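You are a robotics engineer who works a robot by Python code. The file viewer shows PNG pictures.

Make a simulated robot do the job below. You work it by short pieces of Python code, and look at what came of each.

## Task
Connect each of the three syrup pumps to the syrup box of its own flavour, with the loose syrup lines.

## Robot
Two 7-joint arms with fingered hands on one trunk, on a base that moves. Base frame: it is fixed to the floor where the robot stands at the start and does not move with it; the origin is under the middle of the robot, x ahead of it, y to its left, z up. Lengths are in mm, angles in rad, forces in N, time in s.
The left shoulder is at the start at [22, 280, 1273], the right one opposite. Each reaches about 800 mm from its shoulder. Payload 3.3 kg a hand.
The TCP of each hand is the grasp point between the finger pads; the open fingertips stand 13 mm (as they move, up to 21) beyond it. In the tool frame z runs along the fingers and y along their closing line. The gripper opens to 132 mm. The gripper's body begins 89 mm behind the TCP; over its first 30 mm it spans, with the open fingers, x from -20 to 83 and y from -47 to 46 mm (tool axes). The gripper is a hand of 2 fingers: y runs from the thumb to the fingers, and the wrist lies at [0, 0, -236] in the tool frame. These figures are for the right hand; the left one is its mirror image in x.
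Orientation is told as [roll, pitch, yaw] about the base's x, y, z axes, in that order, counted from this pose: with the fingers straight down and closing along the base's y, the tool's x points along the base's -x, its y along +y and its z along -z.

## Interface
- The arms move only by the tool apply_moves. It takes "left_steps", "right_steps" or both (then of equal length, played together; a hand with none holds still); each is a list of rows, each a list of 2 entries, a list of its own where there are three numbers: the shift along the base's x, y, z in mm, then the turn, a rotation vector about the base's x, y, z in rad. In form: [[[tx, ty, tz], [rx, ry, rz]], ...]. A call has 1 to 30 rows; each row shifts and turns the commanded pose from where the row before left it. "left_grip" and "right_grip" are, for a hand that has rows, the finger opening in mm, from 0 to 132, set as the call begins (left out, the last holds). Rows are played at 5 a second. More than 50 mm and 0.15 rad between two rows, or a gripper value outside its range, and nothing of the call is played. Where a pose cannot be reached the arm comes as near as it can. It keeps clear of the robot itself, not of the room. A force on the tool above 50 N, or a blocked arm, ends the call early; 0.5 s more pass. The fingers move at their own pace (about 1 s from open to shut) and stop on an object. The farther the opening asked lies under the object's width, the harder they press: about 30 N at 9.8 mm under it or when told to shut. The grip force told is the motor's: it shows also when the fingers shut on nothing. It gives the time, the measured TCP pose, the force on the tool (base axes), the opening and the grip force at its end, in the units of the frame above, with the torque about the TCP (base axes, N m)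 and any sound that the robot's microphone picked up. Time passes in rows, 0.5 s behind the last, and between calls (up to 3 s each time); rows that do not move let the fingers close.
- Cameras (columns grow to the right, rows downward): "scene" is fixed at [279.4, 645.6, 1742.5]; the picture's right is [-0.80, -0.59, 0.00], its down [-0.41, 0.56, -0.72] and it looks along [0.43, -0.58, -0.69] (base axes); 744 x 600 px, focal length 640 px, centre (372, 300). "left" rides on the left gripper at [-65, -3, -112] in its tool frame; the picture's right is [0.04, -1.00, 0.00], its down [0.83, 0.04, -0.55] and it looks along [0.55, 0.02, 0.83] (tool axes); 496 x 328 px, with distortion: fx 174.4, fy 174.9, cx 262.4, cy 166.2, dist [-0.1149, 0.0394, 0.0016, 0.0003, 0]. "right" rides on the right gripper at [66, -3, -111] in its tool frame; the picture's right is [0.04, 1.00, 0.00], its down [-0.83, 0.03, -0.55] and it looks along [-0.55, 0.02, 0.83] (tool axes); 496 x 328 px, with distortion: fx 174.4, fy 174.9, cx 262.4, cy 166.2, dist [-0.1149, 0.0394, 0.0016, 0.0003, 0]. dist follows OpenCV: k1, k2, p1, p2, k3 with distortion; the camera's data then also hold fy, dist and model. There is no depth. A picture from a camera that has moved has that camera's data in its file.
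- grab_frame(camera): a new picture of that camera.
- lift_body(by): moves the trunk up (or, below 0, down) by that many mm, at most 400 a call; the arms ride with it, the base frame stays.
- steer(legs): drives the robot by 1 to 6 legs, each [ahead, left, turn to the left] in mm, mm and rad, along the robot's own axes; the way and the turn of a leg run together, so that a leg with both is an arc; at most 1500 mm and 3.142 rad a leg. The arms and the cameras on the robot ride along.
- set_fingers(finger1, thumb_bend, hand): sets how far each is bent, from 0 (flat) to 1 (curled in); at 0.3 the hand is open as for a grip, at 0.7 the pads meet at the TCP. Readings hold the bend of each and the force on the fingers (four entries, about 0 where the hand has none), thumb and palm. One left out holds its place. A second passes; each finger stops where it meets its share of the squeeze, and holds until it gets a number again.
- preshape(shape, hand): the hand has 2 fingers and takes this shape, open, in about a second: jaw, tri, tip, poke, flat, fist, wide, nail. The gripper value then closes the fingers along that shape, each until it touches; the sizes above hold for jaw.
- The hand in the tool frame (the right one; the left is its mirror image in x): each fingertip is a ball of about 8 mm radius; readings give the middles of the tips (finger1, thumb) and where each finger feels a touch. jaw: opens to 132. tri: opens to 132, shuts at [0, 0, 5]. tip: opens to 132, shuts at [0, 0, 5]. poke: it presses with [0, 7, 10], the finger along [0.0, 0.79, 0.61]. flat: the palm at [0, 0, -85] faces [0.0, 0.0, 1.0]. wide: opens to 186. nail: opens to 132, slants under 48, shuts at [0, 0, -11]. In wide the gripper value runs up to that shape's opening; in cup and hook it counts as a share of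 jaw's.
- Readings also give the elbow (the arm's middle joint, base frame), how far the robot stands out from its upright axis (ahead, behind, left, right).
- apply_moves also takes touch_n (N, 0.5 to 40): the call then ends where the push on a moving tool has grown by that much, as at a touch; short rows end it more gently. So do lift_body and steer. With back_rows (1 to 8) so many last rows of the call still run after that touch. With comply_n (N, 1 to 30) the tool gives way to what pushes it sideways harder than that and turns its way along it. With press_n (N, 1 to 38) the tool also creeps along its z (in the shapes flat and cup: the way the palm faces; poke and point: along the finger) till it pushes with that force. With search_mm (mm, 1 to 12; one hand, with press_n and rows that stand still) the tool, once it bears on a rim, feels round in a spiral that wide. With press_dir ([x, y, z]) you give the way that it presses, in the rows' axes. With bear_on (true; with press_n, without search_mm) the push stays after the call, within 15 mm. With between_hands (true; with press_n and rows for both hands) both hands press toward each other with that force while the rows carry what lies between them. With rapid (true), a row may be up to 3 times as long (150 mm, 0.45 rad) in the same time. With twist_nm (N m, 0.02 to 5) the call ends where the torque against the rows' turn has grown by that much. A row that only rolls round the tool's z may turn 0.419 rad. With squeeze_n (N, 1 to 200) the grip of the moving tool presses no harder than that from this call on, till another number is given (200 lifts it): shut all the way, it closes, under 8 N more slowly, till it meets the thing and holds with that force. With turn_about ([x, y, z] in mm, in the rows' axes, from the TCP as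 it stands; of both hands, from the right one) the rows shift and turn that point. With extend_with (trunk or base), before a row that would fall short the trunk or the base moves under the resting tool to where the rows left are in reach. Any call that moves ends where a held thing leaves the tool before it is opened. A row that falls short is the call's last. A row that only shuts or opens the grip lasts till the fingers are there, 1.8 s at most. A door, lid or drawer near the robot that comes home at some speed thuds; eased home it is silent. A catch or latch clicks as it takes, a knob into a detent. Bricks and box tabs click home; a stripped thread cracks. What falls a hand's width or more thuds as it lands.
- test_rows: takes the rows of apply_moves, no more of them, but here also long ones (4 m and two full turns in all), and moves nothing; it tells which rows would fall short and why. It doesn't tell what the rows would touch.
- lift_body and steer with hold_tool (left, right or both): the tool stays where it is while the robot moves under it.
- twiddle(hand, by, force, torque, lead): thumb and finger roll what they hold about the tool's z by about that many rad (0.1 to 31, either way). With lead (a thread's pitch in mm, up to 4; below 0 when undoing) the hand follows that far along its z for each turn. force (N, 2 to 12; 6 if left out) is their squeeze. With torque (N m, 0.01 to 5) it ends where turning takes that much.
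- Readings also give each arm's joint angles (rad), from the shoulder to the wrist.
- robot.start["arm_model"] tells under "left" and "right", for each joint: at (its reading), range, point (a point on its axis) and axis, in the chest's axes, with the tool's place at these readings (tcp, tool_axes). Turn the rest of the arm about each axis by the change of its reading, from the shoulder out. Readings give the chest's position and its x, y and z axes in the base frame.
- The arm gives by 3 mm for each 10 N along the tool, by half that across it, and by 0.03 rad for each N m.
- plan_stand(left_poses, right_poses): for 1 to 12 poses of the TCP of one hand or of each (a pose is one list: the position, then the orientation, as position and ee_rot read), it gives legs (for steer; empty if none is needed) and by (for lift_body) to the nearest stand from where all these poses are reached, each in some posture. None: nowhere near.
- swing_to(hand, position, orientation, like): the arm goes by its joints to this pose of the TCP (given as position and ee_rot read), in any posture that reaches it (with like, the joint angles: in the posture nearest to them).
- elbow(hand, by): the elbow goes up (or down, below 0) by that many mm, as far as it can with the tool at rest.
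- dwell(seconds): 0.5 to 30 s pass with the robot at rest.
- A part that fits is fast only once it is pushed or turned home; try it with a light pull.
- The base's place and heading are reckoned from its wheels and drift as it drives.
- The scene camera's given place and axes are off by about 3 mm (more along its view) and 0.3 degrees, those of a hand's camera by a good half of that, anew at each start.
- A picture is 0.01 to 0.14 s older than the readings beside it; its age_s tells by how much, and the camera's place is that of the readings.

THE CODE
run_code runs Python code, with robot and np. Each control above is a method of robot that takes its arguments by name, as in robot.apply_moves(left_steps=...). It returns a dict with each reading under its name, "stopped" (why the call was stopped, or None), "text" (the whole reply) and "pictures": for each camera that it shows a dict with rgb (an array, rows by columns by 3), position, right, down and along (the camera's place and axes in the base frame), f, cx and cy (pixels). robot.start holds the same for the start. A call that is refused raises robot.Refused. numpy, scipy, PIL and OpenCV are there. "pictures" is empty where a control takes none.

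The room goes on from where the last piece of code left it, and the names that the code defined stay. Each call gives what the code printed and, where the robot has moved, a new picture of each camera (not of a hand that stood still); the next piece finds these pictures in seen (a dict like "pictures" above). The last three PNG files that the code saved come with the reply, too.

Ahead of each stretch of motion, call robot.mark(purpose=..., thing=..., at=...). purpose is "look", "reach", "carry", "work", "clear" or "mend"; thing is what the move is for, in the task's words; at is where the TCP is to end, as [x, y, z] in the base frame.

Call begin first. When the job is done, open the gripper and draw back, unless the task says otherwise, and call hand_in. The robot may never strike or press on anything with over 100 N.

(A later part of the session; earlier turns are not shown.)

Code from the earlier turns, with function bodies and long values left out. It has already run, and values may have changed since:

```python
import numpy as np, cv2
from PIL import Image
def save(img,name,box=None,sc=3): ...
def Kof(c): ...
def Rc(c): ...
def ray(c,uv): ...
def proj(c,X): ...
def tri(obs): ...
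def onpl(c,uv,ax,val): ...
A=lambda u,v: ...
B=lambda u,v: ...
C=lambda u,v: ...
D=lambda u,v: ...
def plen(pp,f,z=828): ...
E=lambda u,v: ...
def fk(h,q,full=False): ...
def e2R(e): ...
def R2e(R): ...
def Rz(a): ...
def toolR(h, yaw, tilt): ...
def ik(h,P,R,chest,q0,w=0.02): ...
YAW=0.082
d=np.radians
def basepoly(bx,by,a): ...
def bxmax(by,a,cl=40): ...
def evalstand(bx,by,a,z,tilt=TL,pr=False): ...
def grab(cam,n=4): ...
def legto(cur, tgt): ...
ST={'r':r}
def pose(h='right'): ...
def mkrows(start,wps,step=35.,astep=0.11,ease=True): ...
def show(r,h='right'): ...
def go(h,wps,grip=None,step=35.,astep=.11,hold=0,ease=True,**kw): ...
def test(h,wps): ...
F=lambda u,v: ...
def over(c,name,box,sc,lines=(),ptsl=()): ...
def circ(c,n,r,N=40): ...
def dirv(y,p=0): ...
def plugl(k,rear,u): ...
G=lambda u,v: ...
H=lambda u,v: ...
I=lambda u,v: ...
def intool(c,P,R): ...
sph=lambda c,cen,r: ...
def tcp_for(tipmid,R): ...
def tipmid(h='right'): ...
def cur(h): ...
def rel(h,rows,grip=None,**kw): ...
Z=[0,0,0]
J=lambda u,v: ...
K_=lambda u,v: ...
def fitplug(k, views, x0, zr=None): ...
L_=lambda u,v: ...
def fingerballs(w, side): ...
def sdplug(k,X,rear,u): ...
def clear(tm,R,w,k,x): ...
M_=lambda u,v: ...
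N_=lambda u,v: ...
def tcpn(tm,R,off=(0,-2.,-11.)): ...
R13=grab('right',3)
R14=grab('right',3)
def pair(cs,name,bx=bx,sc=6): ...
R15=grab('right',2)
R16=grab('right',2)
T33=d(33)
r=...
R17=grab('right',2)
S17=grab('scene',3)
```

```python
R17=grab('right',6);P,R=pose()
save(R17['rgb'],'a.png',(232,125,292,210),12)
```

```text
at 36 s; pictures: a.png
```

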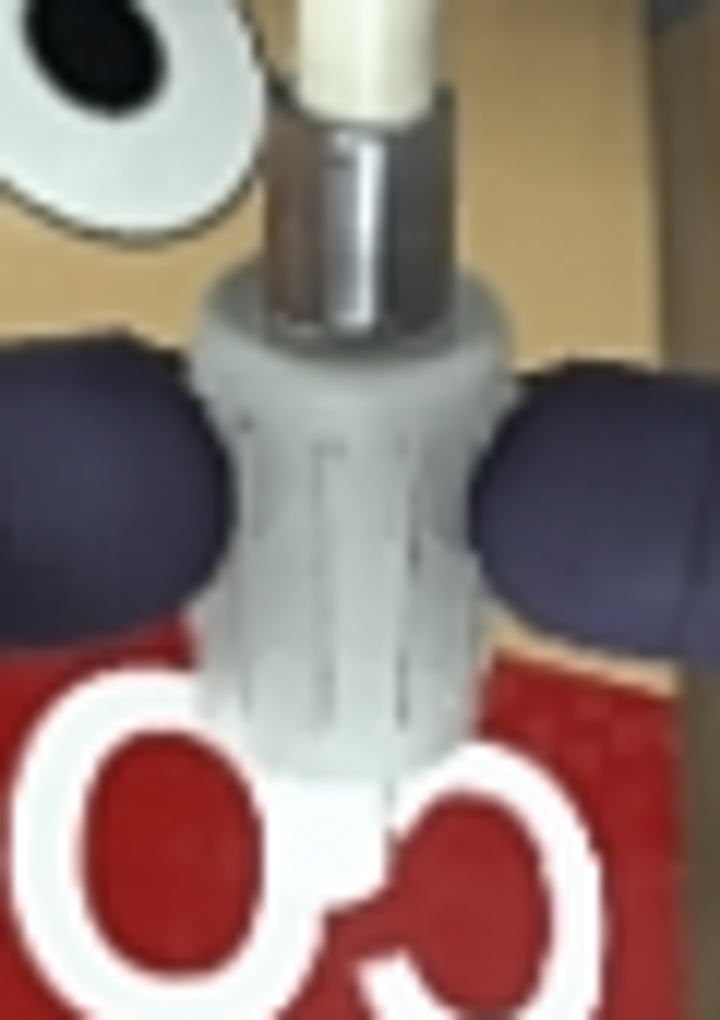

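```python
O_=lambda u,v:(232+u/12-.5,125+v/12-.5)
ws=[O_(*p) for p in [(190,360),(200,310),(240,268),(480,275),(512,320),(516,375),(193,620),(200,690),(490,620),(484,700),(470,745),(388,850),(345,906)]]
x,e=fitplug('w',[(R17,ws)],np.r_[tipmid()-14*dirv(d(38),d(35)),d(38),d(35)]);print(x[:3],np.degrees(x[3:]),e)
u=dirv(*x[3:]);q=tipmid()-x[:3];print('along',q@u,'tips minus axis (tool)',R.T@(q-(q@u)*u))
over(R17,'a.png',(232,125,292,210),12,plugl('w',x[:3],u)+[sph(R17,P+R@np.array(t),8) for t in ST['r']['right_fingertips']])
over(S17,'b.png',(375,300,435,350),14,plugl('w',x[:3],u))
```

```text
[688.34 -18.5  928.82] [37.33 31.28] 0.1966020123815634
along 10.493773283950379 tips minus axis (tool) [-0.06  0.82 -1.69]
at 36 s; pictures: a.png, b.png
```

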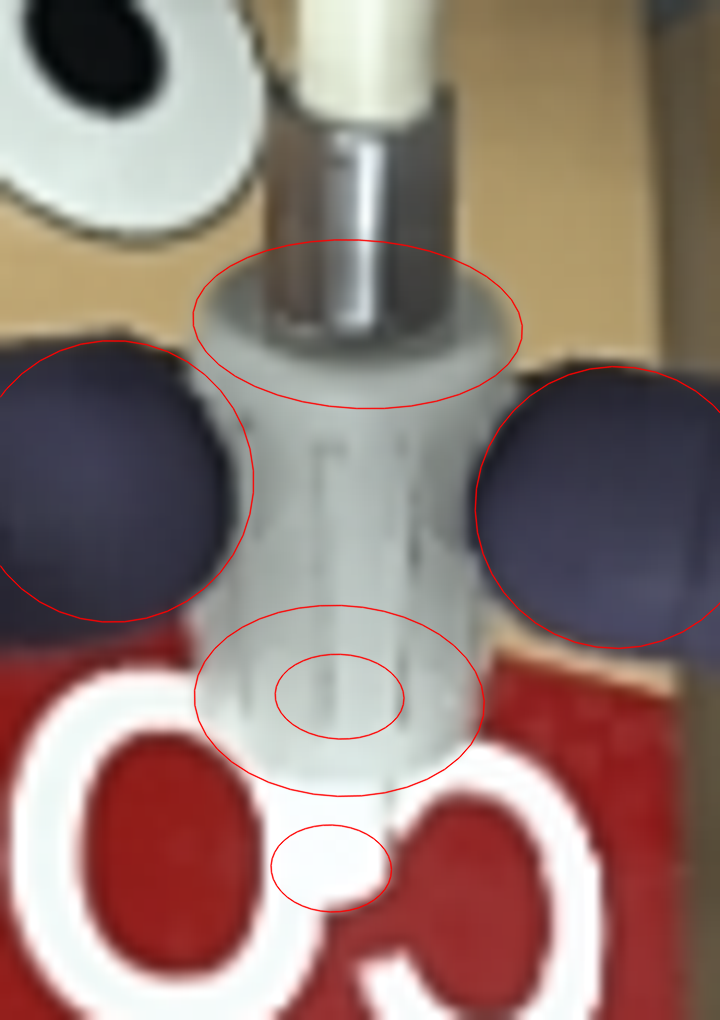

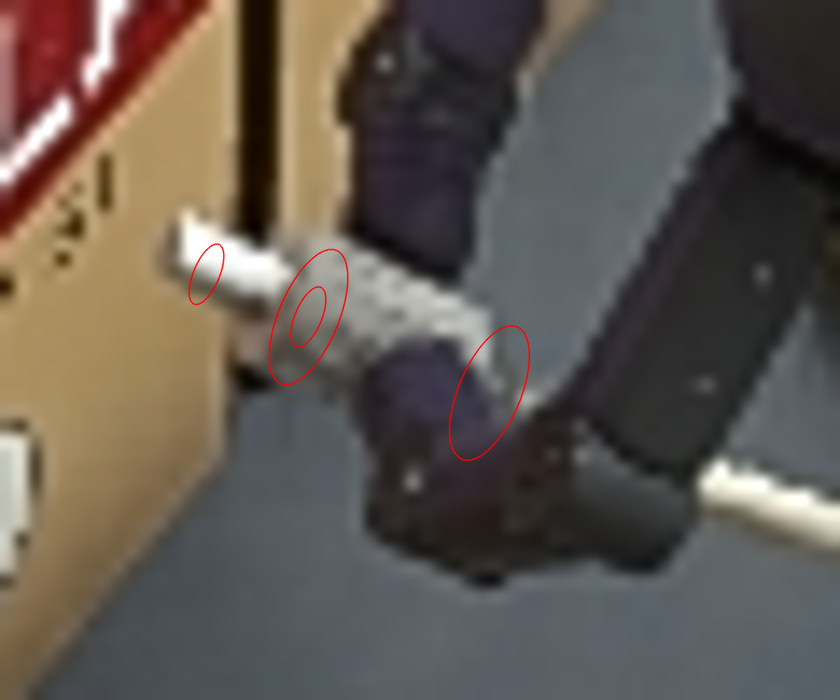

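```python
tm=tipmid();Rq=toolR('right',d(36),d(16))
r=go('right',[(tcpn(tm+[-3,-6,4],Rq,(0,-1,-12)),Rq)],astep=.08)
R18=grab('right',4);P,R=pose()
over(R18,'a.png',(232,125,292,210),10,plugl('w',tipmid()-10.5*dirv(d(36),d(14.3))+R@[0,-.8,1.7],dirv(d(36),d(14.3))))
pair([R17,R18],'b.png',(222,95,302,215),7)
```

```text
t 38.0 stopped: None
   position [693.8, -17.3, 927.7];   ee_rot [0.001, -0.279, 0.626];   contact_force [0.2, 0.4, -1.0];   wrist_torque [-0.01, 0.0, -0.03];   width 12.5;   gripper_force 2.6;   fingertips [[0.0, 13.2, -12.6], [-0.3, -15.0, -10.9]];   finger forces [1.6, 0.1, 0.0, 0.1, 1.5, 0.0];   joint angles [1.592, 1.297, -1.784, 1.59, -1.089, -0.051, 0.168];   elbow [466.4, -190.0, 1264.4];
  > right joints allow a turn about the tool's z of: [2.793, -3.142]
at 38 s; pictures: scene, right, a.png, b.png
```

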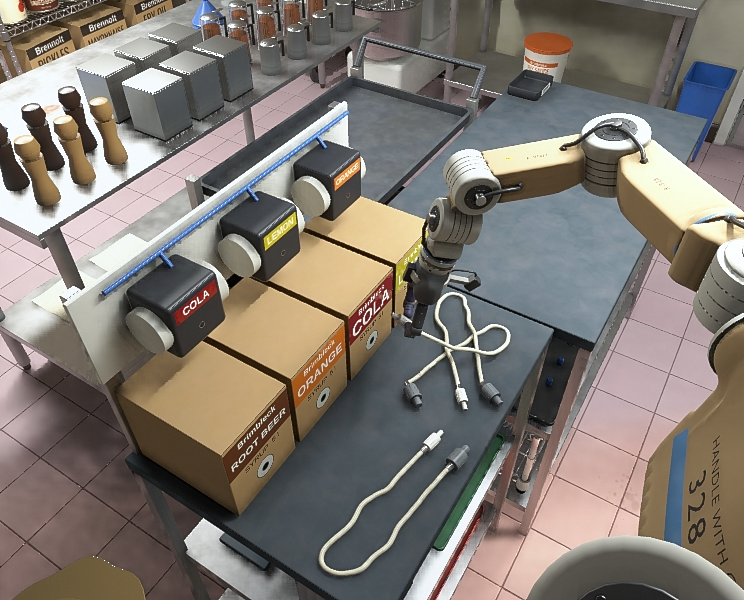

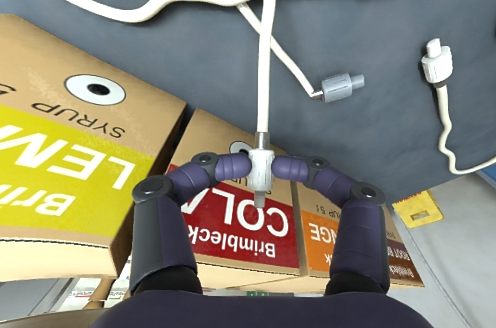

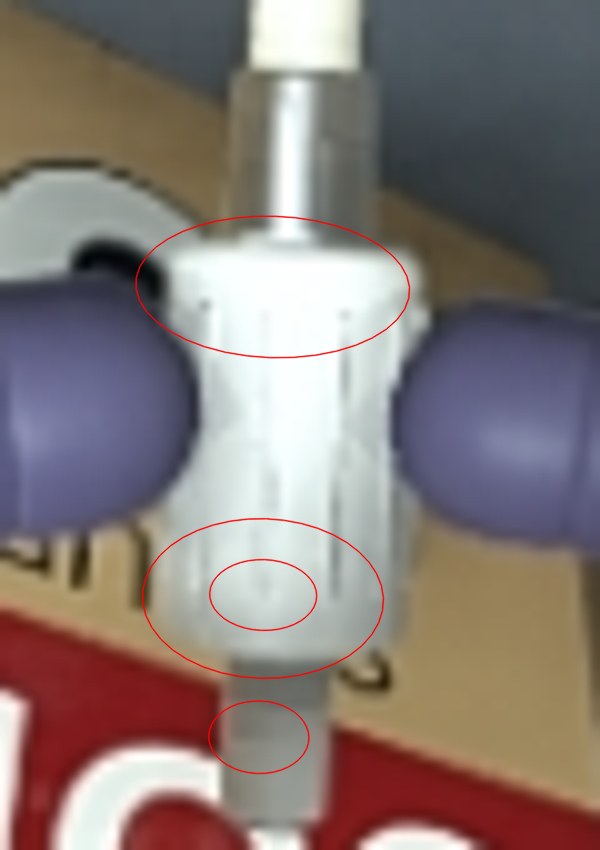

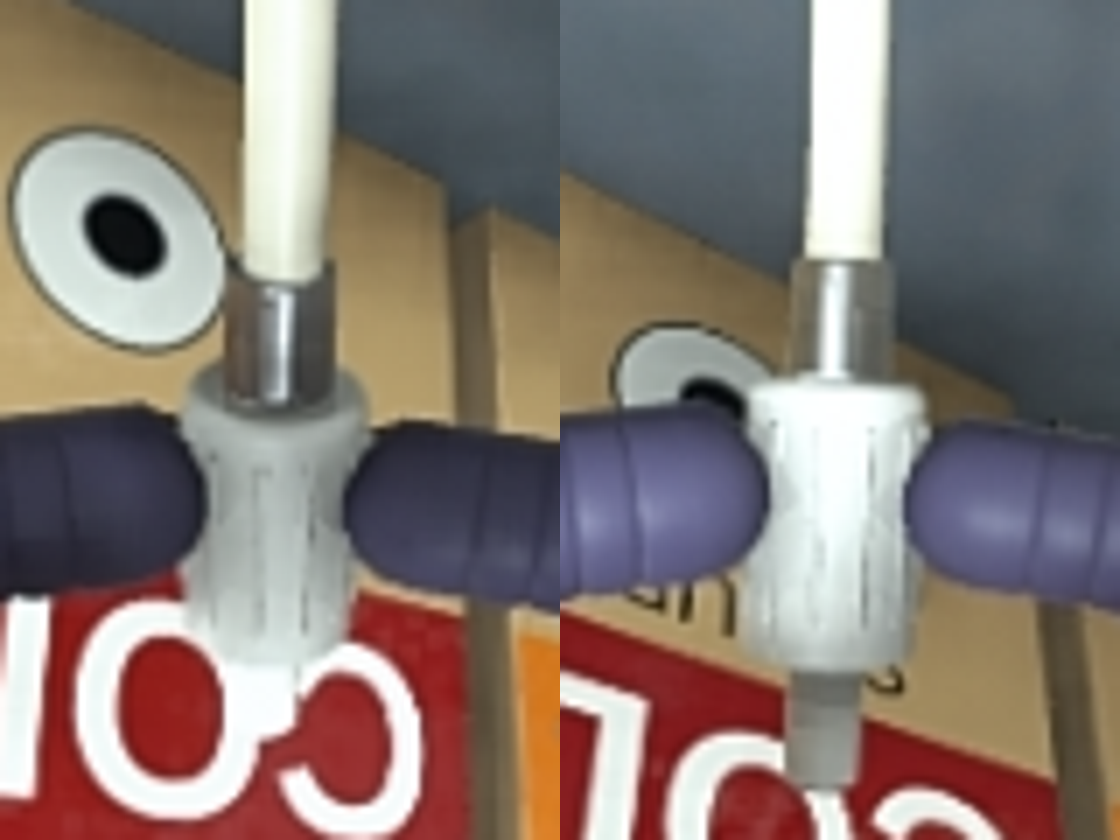

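```python
R18=grab('right',6);S18=grab('scene',6);P,R=pose()
Q_=lambda u,v:(232+u/10-.5,125+v/10-.5)
ws=[Q_(*p) for p in [(168,270),(185,246),(400,246),(425,280),(428,315),(158,540),(158,620),(185,655),(380,660),(408,620),(415,530),(222,720),(222,805),(270,826),(322,812),(328,720)]]
x,e=fitplug('w',[(R18,ws)],np.r_[tipmid()-10*dirv(d(36),d(40)),d(36),d(40)]);print(x[:3],np.degrees(x[3:]),e)
u=dirv(*x[3:]);q=tipmid()-x[:3];print('along',q@u,'tips minus axis (tool)',R.T@(q-(q@u)*u))
over(R18,'a.png',(232,125,292,210),10,plugl('w',x[:3],u))
over(S18,'b.png',(380,295,480,365),11,plugl('w',x[:3],u))
save(S17['rgb'],'c.png',(380,295,480,365),11)
print(ST['r']['text'])
```

```text
[684.   -24.48 932.14] [35.36 29.68] 0.17036050329602895
along 11.285320277121565 tips minus axis (tool) [ 0.36 -0.75 -1.46]
time: 38.0
left_position: [272.4, 596.6, 1257.3]
left_ee_rot: [0.0, 0.002, 0.509]
left_contact_force: [0.3, -0.4, 0.0]
left_wrist_torque: [0.01, 0.01, 0.01]
left_width: 131.9
left_gripper_force: 0.1
left_shape: jaw
left_bend: [0.3, 0.3]
left_finger forces: [0.0, 0.0, 0.0, 0.0, 0.1, 0.1]
left_fingertips: [[0.2, 74.4, 4.5], [-0.1, -75.1, 5.4]]
left_joint angles: [2.702, 0.349, -2.133, 1.669, -1.468, 1.007, -2.082]
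left_elbow: [51.7, 620.4, 1518.1]
right_position: [693.8, -17.3, 927.7]
right_ee_rot: [0.001, -0.279, 0.626]
right_contact_force: [0.2, 0.4, -1.0]
right_wrist_torque: [-0.01, 0.0, -0.03]
right_width: 12.5
right_gripper_force: 2.6
right_shape: nail
right_bend: [0.72, 0.56]
right_finger forces: [1.6, 0.1, 0.0, 0.1, 1.5, 0.0]
right_fingertips: [[0.0, 13.2, -12.6], [-0.3, -15.0, -10.9]]
right_touch: [[-2.8, 7.9, -5.0], [-1.9, -9.5, -6.4]]
right_joint angles: [1.592, 1.297, -1.784, 1.59, -1.089, -0.051, 0.168]
right_elbow: [466.4, -190.0, 1264.4]
right joints allow a turn about the tool's z of: [2.793, -3.142]
trunk travel left (down, up): [-552.0, 209.0]
robot x, y, heading: [86.4, 233.3, 0.513]
stands out: [430.0, 297.0, 425.0, 613.0]
chest position: [93.7, 233.6, 1270.1]
chest axes: [[0.8731, 0.4874, -0.0133], [-0.4874, 0.8732, 0.0015], [0.0123, 0.0052, 0.9999]]
at 38 s; pictures: a.png, b.png, c.png
```

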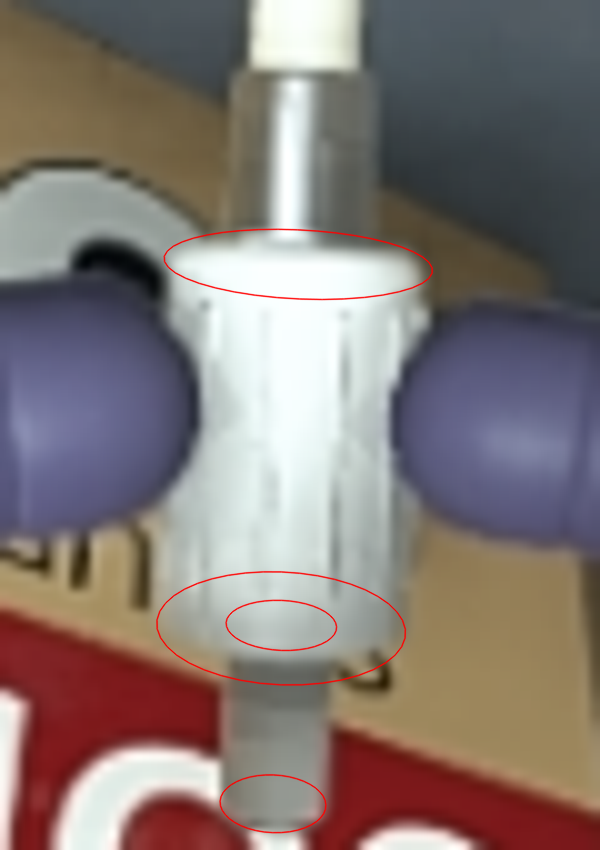

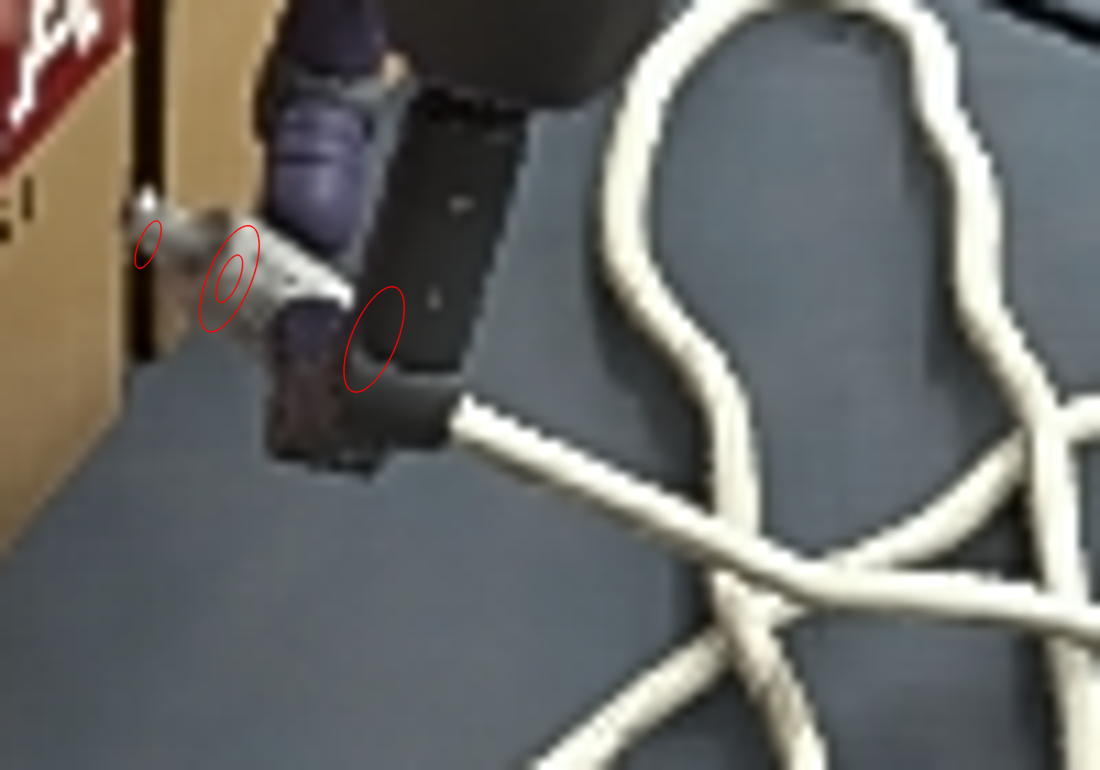

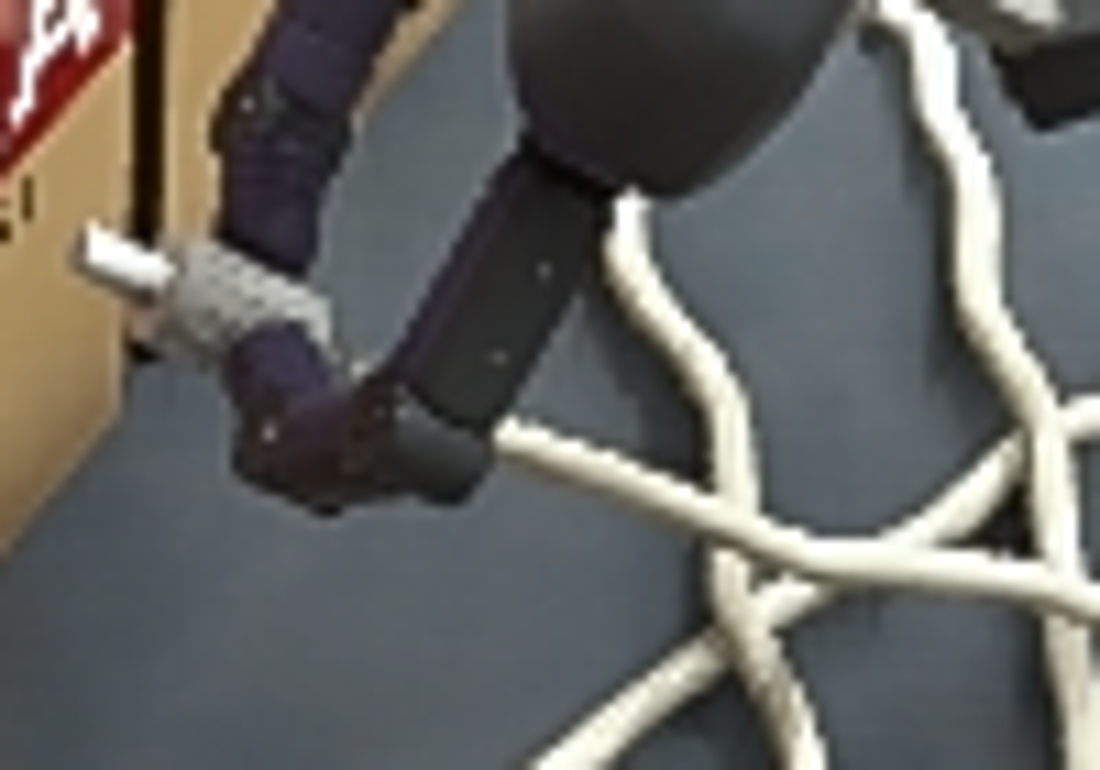

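```python
def show(r,h='right'):
    print('t',r['time'],'stopped:',r['stopped'])
    for k in ('position','ee_rot','contact_force','wrist_torque','width','gripper_force','fingertips','touch','finger forces','bend','joint angles'):
        if h+'_'+k in r: print(' ',k,r[h+'_'+k],end=';')
    print()
    for l in r['text'].split('\n'):
        if not l.startswith(('left_','right_','right joints','left joints','time','trunk travel','robot x','stands','chest','stopped')): print('  >',l)
robot.mark(purpose='mend',thing='white plug of the first line: lower it for a safer grip',at=[712,26,827])
Rq=toolR('right',d(42),d(33))
r=go('right',[(tcpn([708,20,838],Rq,(0,-1,-12)),Rq)],step=28,astep=.1)
R19=grab('right',4);P,R=pose();print(tipmid())
pair([R16,R19],'a.png',(222,115,302,205),7)
```

```text
t 39.4 stopped: stopped in row 5 (right hand): the held thing left the tool; the commanded pose is now the measured one
  position [706.8, 16.7, 852.7];  ee_rot [0.008, -0.488, 0.708];  contact_force [0.6, 0.7, -0.9];  wrist_torque [-0.01, 0.01, 0.02];  width 0.2;  gripper_force 0.9;  fingertips [[0.3, 5.9, -11.0], [0.2, -8.0, -11.8]];  finger forces [0.1, 0.0, 0.0, 0.1, 0.0, 0.1];  bend [0.75, 0.86];  joint angles [1.342, 1.274, -1.915, 1.557, -0.506, -0.084, 0.038];
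[703.32  12.22 862.64]
at 40 s; pictures: scene, right, a.png
```

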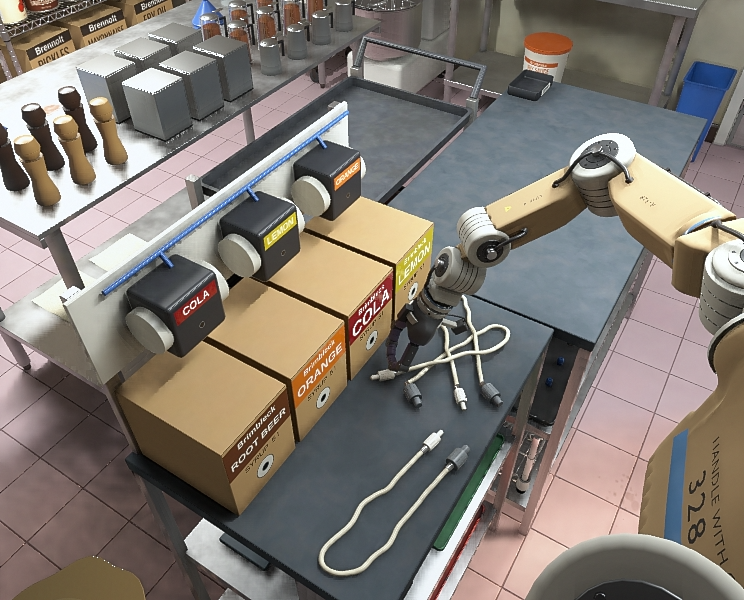

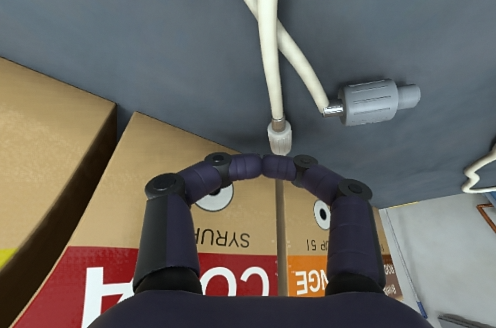

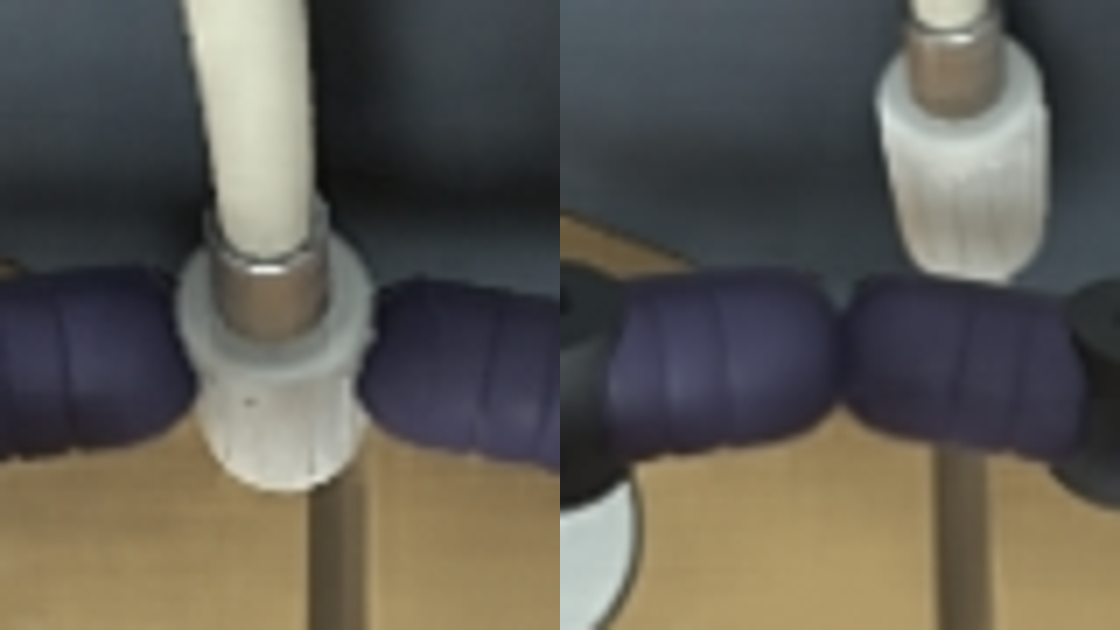

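```python
def evals(poses,bx,by,a,z,h='right',pr=False):
    out=[]
    for k,(P,y,tl) in poses.items():
        Pl=Rz(-a)@(np.array(P)-[bx,by,0])
        rs=[ik(h,Pl,toolR(h,y-a,tl),np.array([6,0,z]),q0) for q0 in ([1.5,1.,-1.9,1.0,-.9,.3,0.],[2.3,1.,-2.3,1.0,-.7,1.2,0.5])]
        r=min(rs,key=lambda r:r[1]+100*r[2]-r[3]);out.append(r[3] if r[1]<1 and r[2]<.01 else -r[1]/100-r[2])
        if pr: print(k,r[0],round(r[1],1),round(r[2],3),round(r[3],2),(Rz(a)@(fk(h,r[0],True)[2][3]+[6,0,z])+[bx,by,0]).round())
    return np.array(out)
tv=d(3)
PV={'pO':((852,-106,1065),YAW,tv),'pL':((836,84,1065),YAW,tv),'pC':((821,272,1065),YAW,tv),'bC':((720,-4,853),YAW,tv),'w':((693,11,820),d(45),tv),'g3':((546,-60,824),d(156),tv)}
for a,by,z in ((.513,234,1270),(.9,180,1330),(1.2,130,1330),(1.2,130,1270),(1.5,80,1330)):
    bx=bxmax(by,a,40) if a>.6 else 86;print(a,by,z,round(bx),evals(PV,bx,by,a,z))
save(R19['rgb'],'a.png',(240,60,430,190),6)
```

```text
0.513 234 1270 86 [-0.39 -0.3  -0.45  0.34  0.39  0.38]
0.9 180 1330 82 [-0.12  0.01 -0.13  0.56  0.72  0.63]
1.2 130 1330 103 [0.4  0.49 0.11 0.84 0.84 0.5 ]
1.2 130 1270 103 [0.4  0.42 0.02 0.67 0.67 0.3 ]
1.5 80 1330 146 [0.16 0.32 0.51 0.66 0.68 0.46]
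at 40 s; pictures: a.png
```

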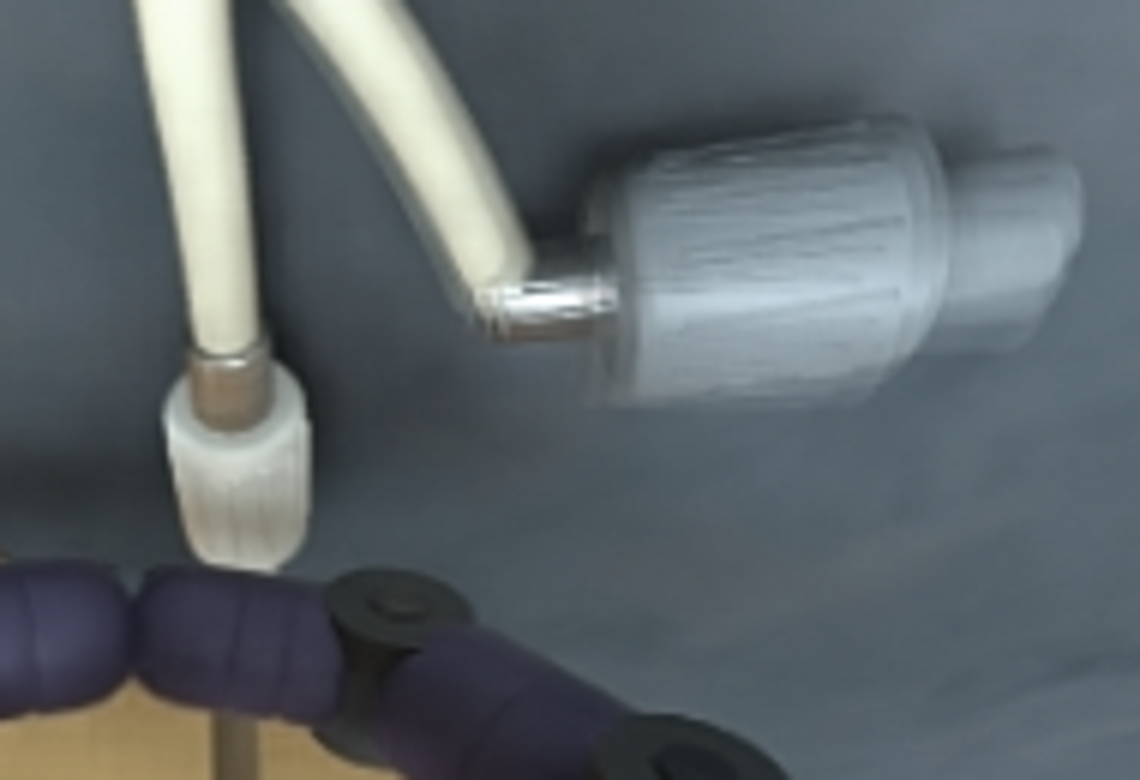

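```python
R19=grab('right',4)
save(R19['rgb'],'b.png',(250,105,310,165),14)
def segfit(c,k,x0,zr,thr=None,name=None):
    pass
V_=lambda u,v:(240+u/6-.5,60+v/6-.5)
ws=[V_(*p) for p in [(163,415),(170,470),(183,530),(195,558),(290,560),(306,535),(311,480),(311,425),(300,385),(280,365),(180,382)]]
xw,e=fitplug('w',[(R19,ws)],[697,17,831,d(45),0],zr=831.3);print(xw[:3],np.degrees(xw[3:]),e)
over(R19,'a.png',(240,60,430,190),6,plugl('w',xw[:3],dirv(*xw[3:])))
```

```text
[693.01  17.16 831.28] [50.58  1.11] 0.28261194377165755
at 40 s; pictures: b.png, a.png
```

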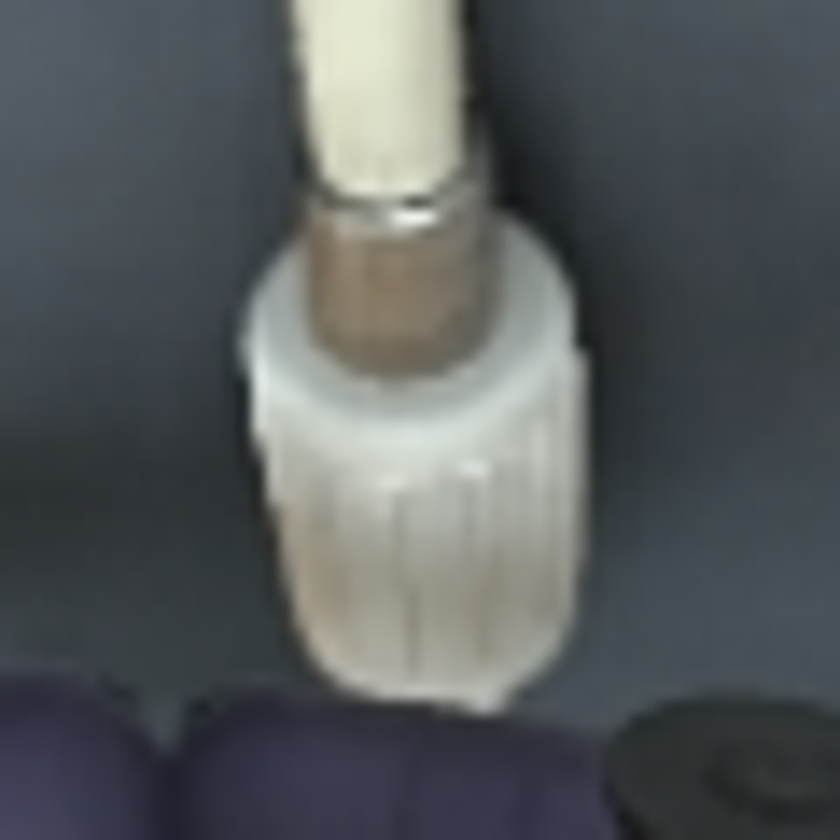

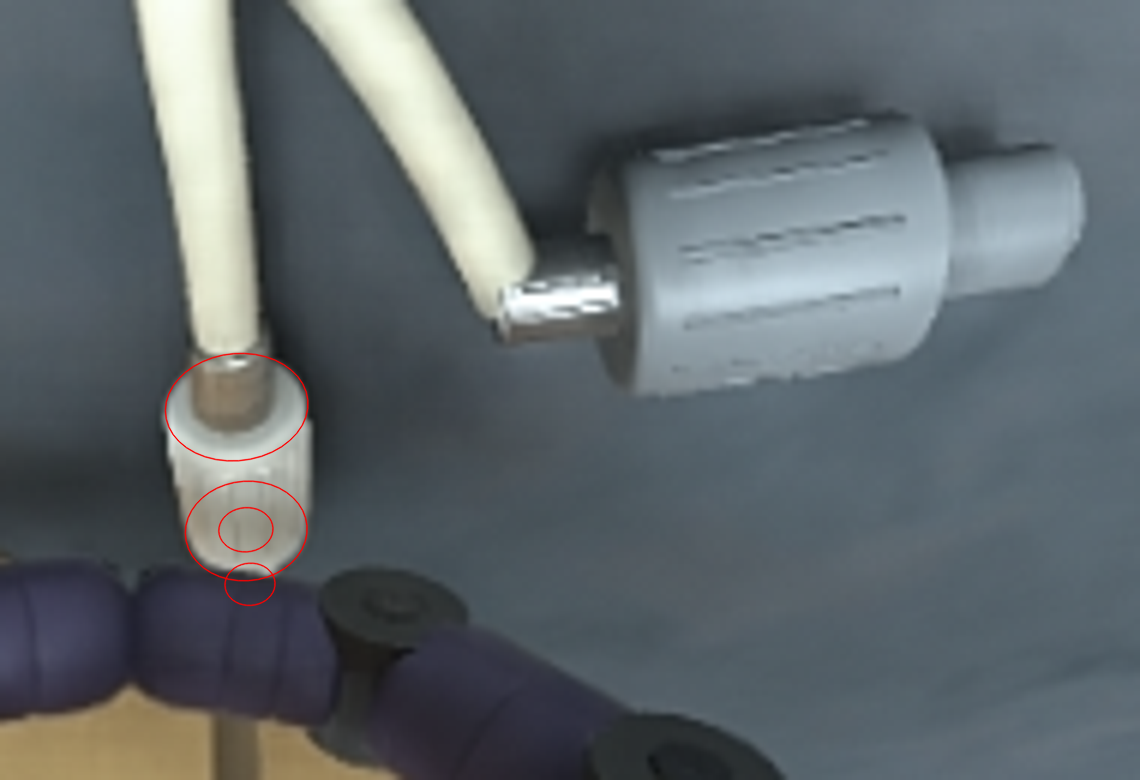

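```python
uw=dirv(xw[3]);g=xw[:3]-8*uw
Rv=toolR('right',d(45),0)
robot.mark(purpose='mend',thing='white plug of the first line: grip its neck',at=tcpn([g[0],g[1],835],Rv).tolist())
r=go('right',[(tcpn([g[0]+2,g[1]+1,856],toolR('right',d(44),d(6)),(0,-1,-11)),toolR('right',d(44),d(6))),(tcpn([g[0],g[1],841],Rv,(0,-1,-11)),Rv)],grip=18,step=12,astep=.1,hold=1)
R20=grab('right',4);P,R=pose();print(tipmid(),g)
over(R20,'a.png',(215,115,375,225),7,plugl('w',xw[:3],uw)+[sph(R20,P+R@np.array(t),8) for t in ST['r']['right_fingertips']])
```

```text
t 41.7 stopped: None
  position [689.4, 9.6, 830.8];  ee_rot [0.003, -0.003, 0.792];  contact_force [0.1, -0.1, -0.9];  wrist_torque [-0.02, 0.02, 0.01];  width 17.3;  gripper_force 0.1;  fingertips [[-0.6, 17.1, -10.6], [-0.7, -17.7, -10.9]];  finger forces [0.1, 0.0, 0.0, 0.0, 0.1, 0.0];  bend [0.7, 0.54];  joint angles [1.445, 0.843, -1.99, 1.056, -1.063, 0.168, -0.005];
[690.07   9.81 841.55] [687.93  10.98 831.28]
at 42 s; pictures: scene, right, a.png
```

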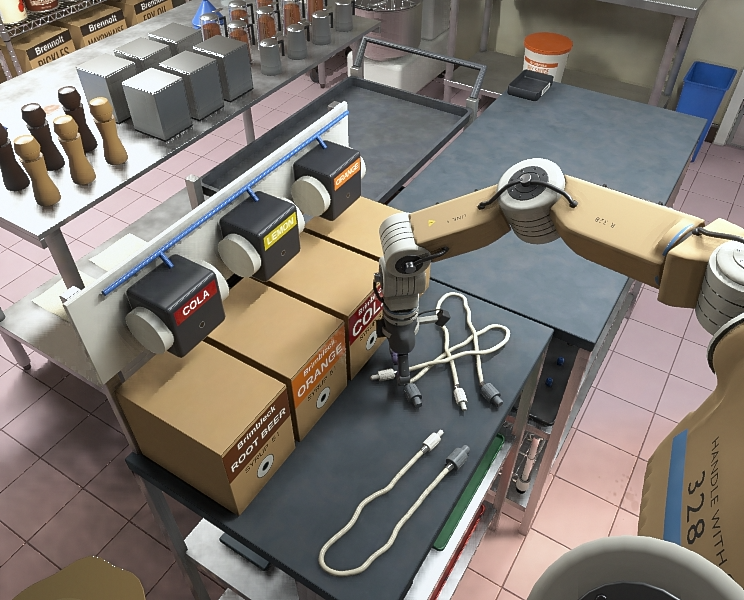

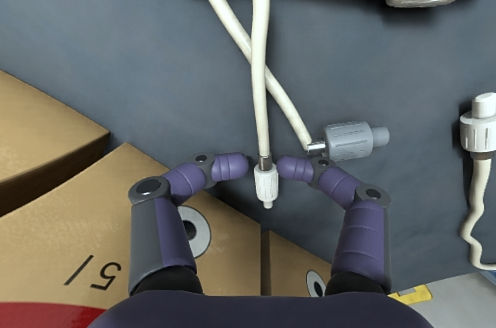

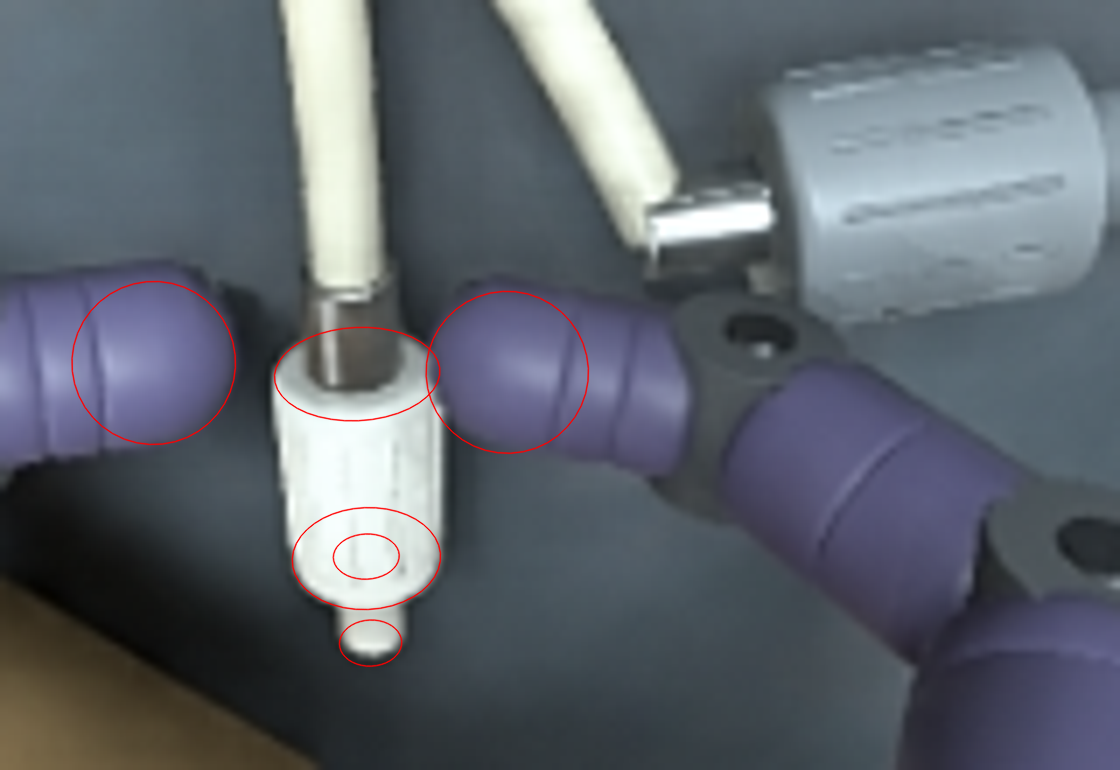

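```python
r=rel('right',[([-1.2,1,-3.5],Z),([-.5,.6,-3.2],Z)],touch_n=4);print(tipmid())
r=rel('right',[(Z,Z)]*5,grip=0,squeeze_n=10);print(tipmid())
R21=grab('right',3);P,R=pose()
save(R21['rgb'],'a.png',(215,115,315,225),9)
```

```text
t 43.1 stopped: None
  position [686.1, 10.2, 823.5];  ee_rot [0.002, -0.003, 0.792];  contact_force [1.1, 0.4, 0.1];  wrist_torque [0.0, 0.0, -0.05];  width 17.3;  gripper_force 0.0;  fingertips [[-0.6, 17.1, -10.6], [-0.7, -17.7, -10.9]];  finger forces [0.1, 0.0, 0.0, 0.0, 0.0, 0.0];  bend [0.7, 0.54];  joint angles [1.424, 0.84, -1.986, 1.058, -1.045, 0.157, 0.002];
[686.76  10.41 834.25]
t 44.6 stopped: None
  position [686.1, 10.4, 823.6];  ee_rot [0.002, -0.003, 0.792];  contact_force [0.2, 0.3, 0.1];  wrist_torque [0.0, -0.02, 0.03];  width 4.7;  gripper_force 9.7;  fingertips [[-0.3, 10.2, -10.8], [0.0, -11.0, -12.7]];  touch [[-2.6, 4.2, -5.0], [-1.0, -5.3, -7.0]];  finger forces [7.7, 0.0, 0.0, 0.1, 7.0, 0.0];  bend [0.74, 0.59];  joint angles [1.426, 0.838, -1.986, 1.056, -1.047, 0.157, 0.002];
[686.48  10.18 835.35]
at 45 s; pictures: scene, right, a.png
```

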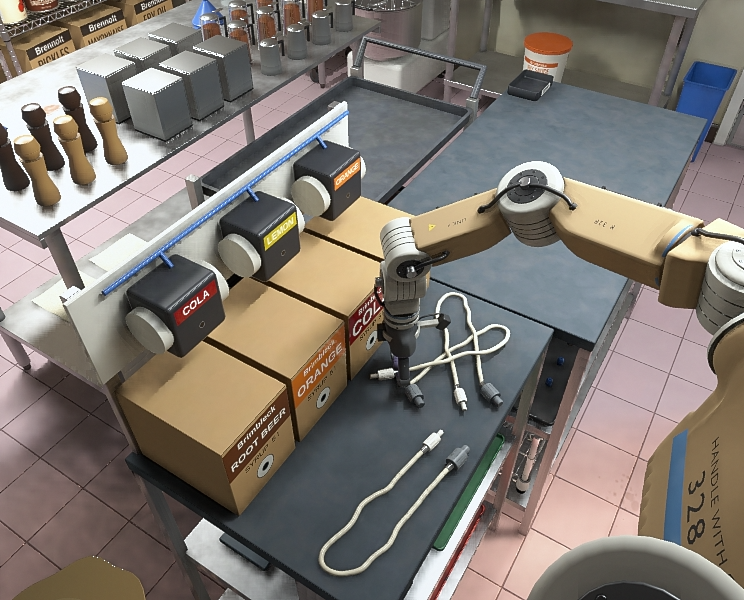

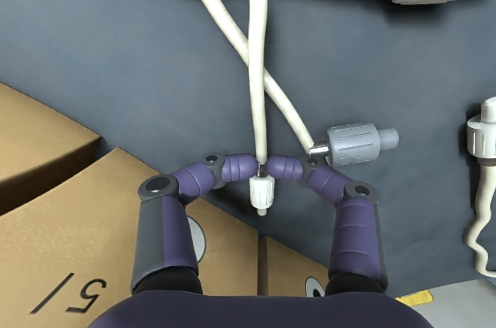

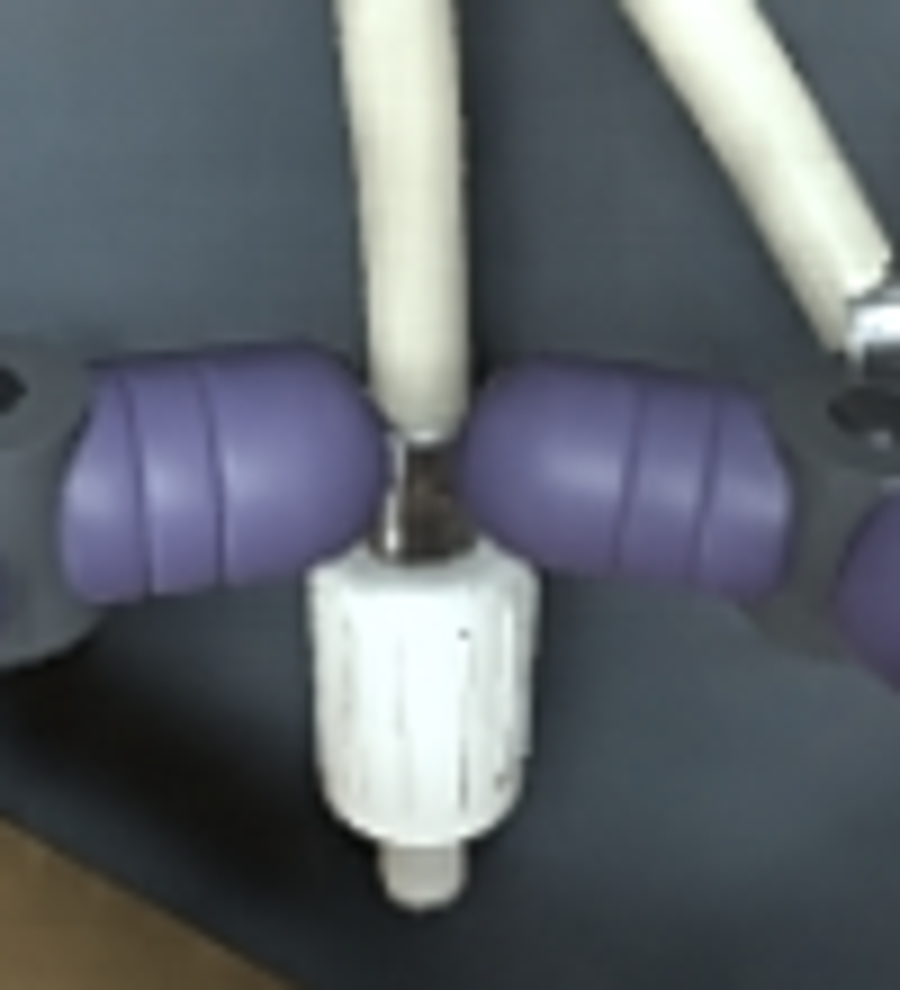

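```python
r=rel('right',[([0,0,5],Z),([0,0,8],Z),([0,0,8],Z),([0,0,5],Z)]);print(tipmid())
R22=grab('right',3);S22=grab('scene',3)
pair([R21,R22],'a.png',(232,135,292,225),9);save(S22['rgb'],'b.png',(360,330,450,410),10)
```

```text
t 45.8 stopped: None
  position [685.7, 11.0, 849.8];  ee_rot [0.001, -0.004, 0.79];  contact_force [1.0, 0.6, 0.5];  wrist_torque [-0.01, -0.02, 0.0];  width 4.4;  gripper_force 10.2;  fingertips [[-0.3, 10.2, -10.8], [0.0, -11.0, -12.7]];  touch [[-3.3, 3.6, -5.6], [-1.3, -4.5, -5.5]];  finger forces [6.8, 0.0, 0.1, 0.0, 7.2, 0.0];  bend [0.74, 0.59];  joint angles [1.491, 0.88, -1.969, 1.133, -1.114, 0.138, 0.017];
[686.06  10.78 861.55]
at 46 s; pictures: scene, right, a.png, b.png
```

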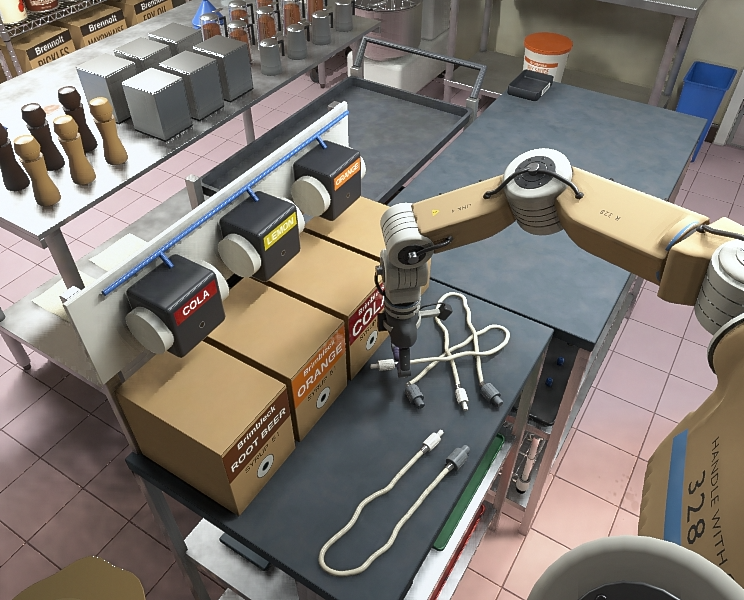

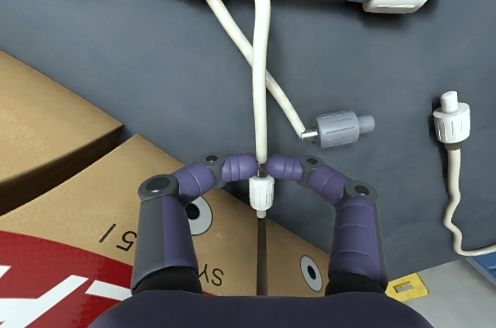

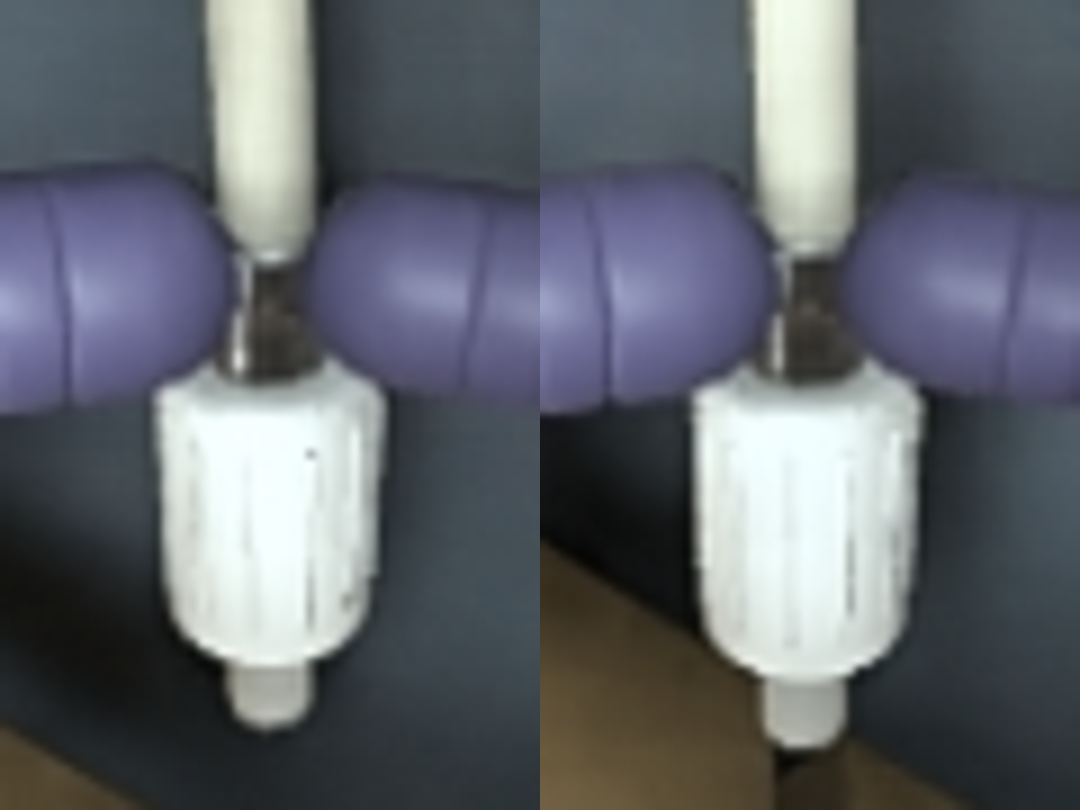

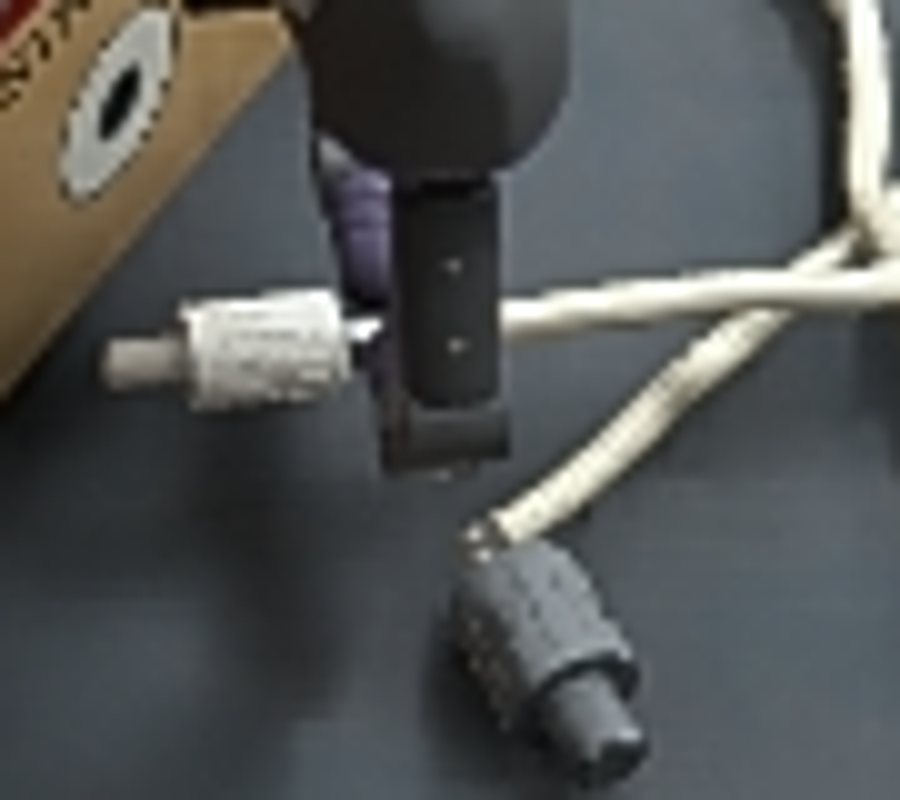

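```python
robot.mark(purpose='carry',thing='white plug of the first line to the orange pump',at=[852,-106,1070])
r=rel('right',[([-2,-3,8],Z),([-3,-5,13],Z),([-3,-5,14],Z),([-2,-3,10],Z)]);print(tipmid())
R23=grab('right',3);S23=grab('scene',3)
pair([R22,R23],'a.png',(232,135,292,225),9);save(S23['rgb'],'b.png',(370,310,470,400),10)
```

```text
t 47.0 stopped: None
  position [676.7, -4.0, 895.3];  ee_rot [0.001, -0.006, 0.79];  contact_force [0.8, -0.4, -0.8];  wrist_torque [0.05, -0.04, 0.02];  width 4.4;  gripper_force 10.2;  fingertips [[-0.3, 10.2, -10.8], [0.0, -11.0, -12.7]];  touch [[-0.2, 4.3, -5.4], [-1.0, -4.6, -6.2]];  finger forces [7.1, 0.0, 0.0, 0.0, 7.2, 0.0];  bend [0.74, 0.59];  joint angles [1.609, 0.997, -1.937, 1.295, -1.236, 0.105, 0.035];
[677.05  -4.23 907.05]
at 47 s; pictures: scene, right, a.png, b.png
```

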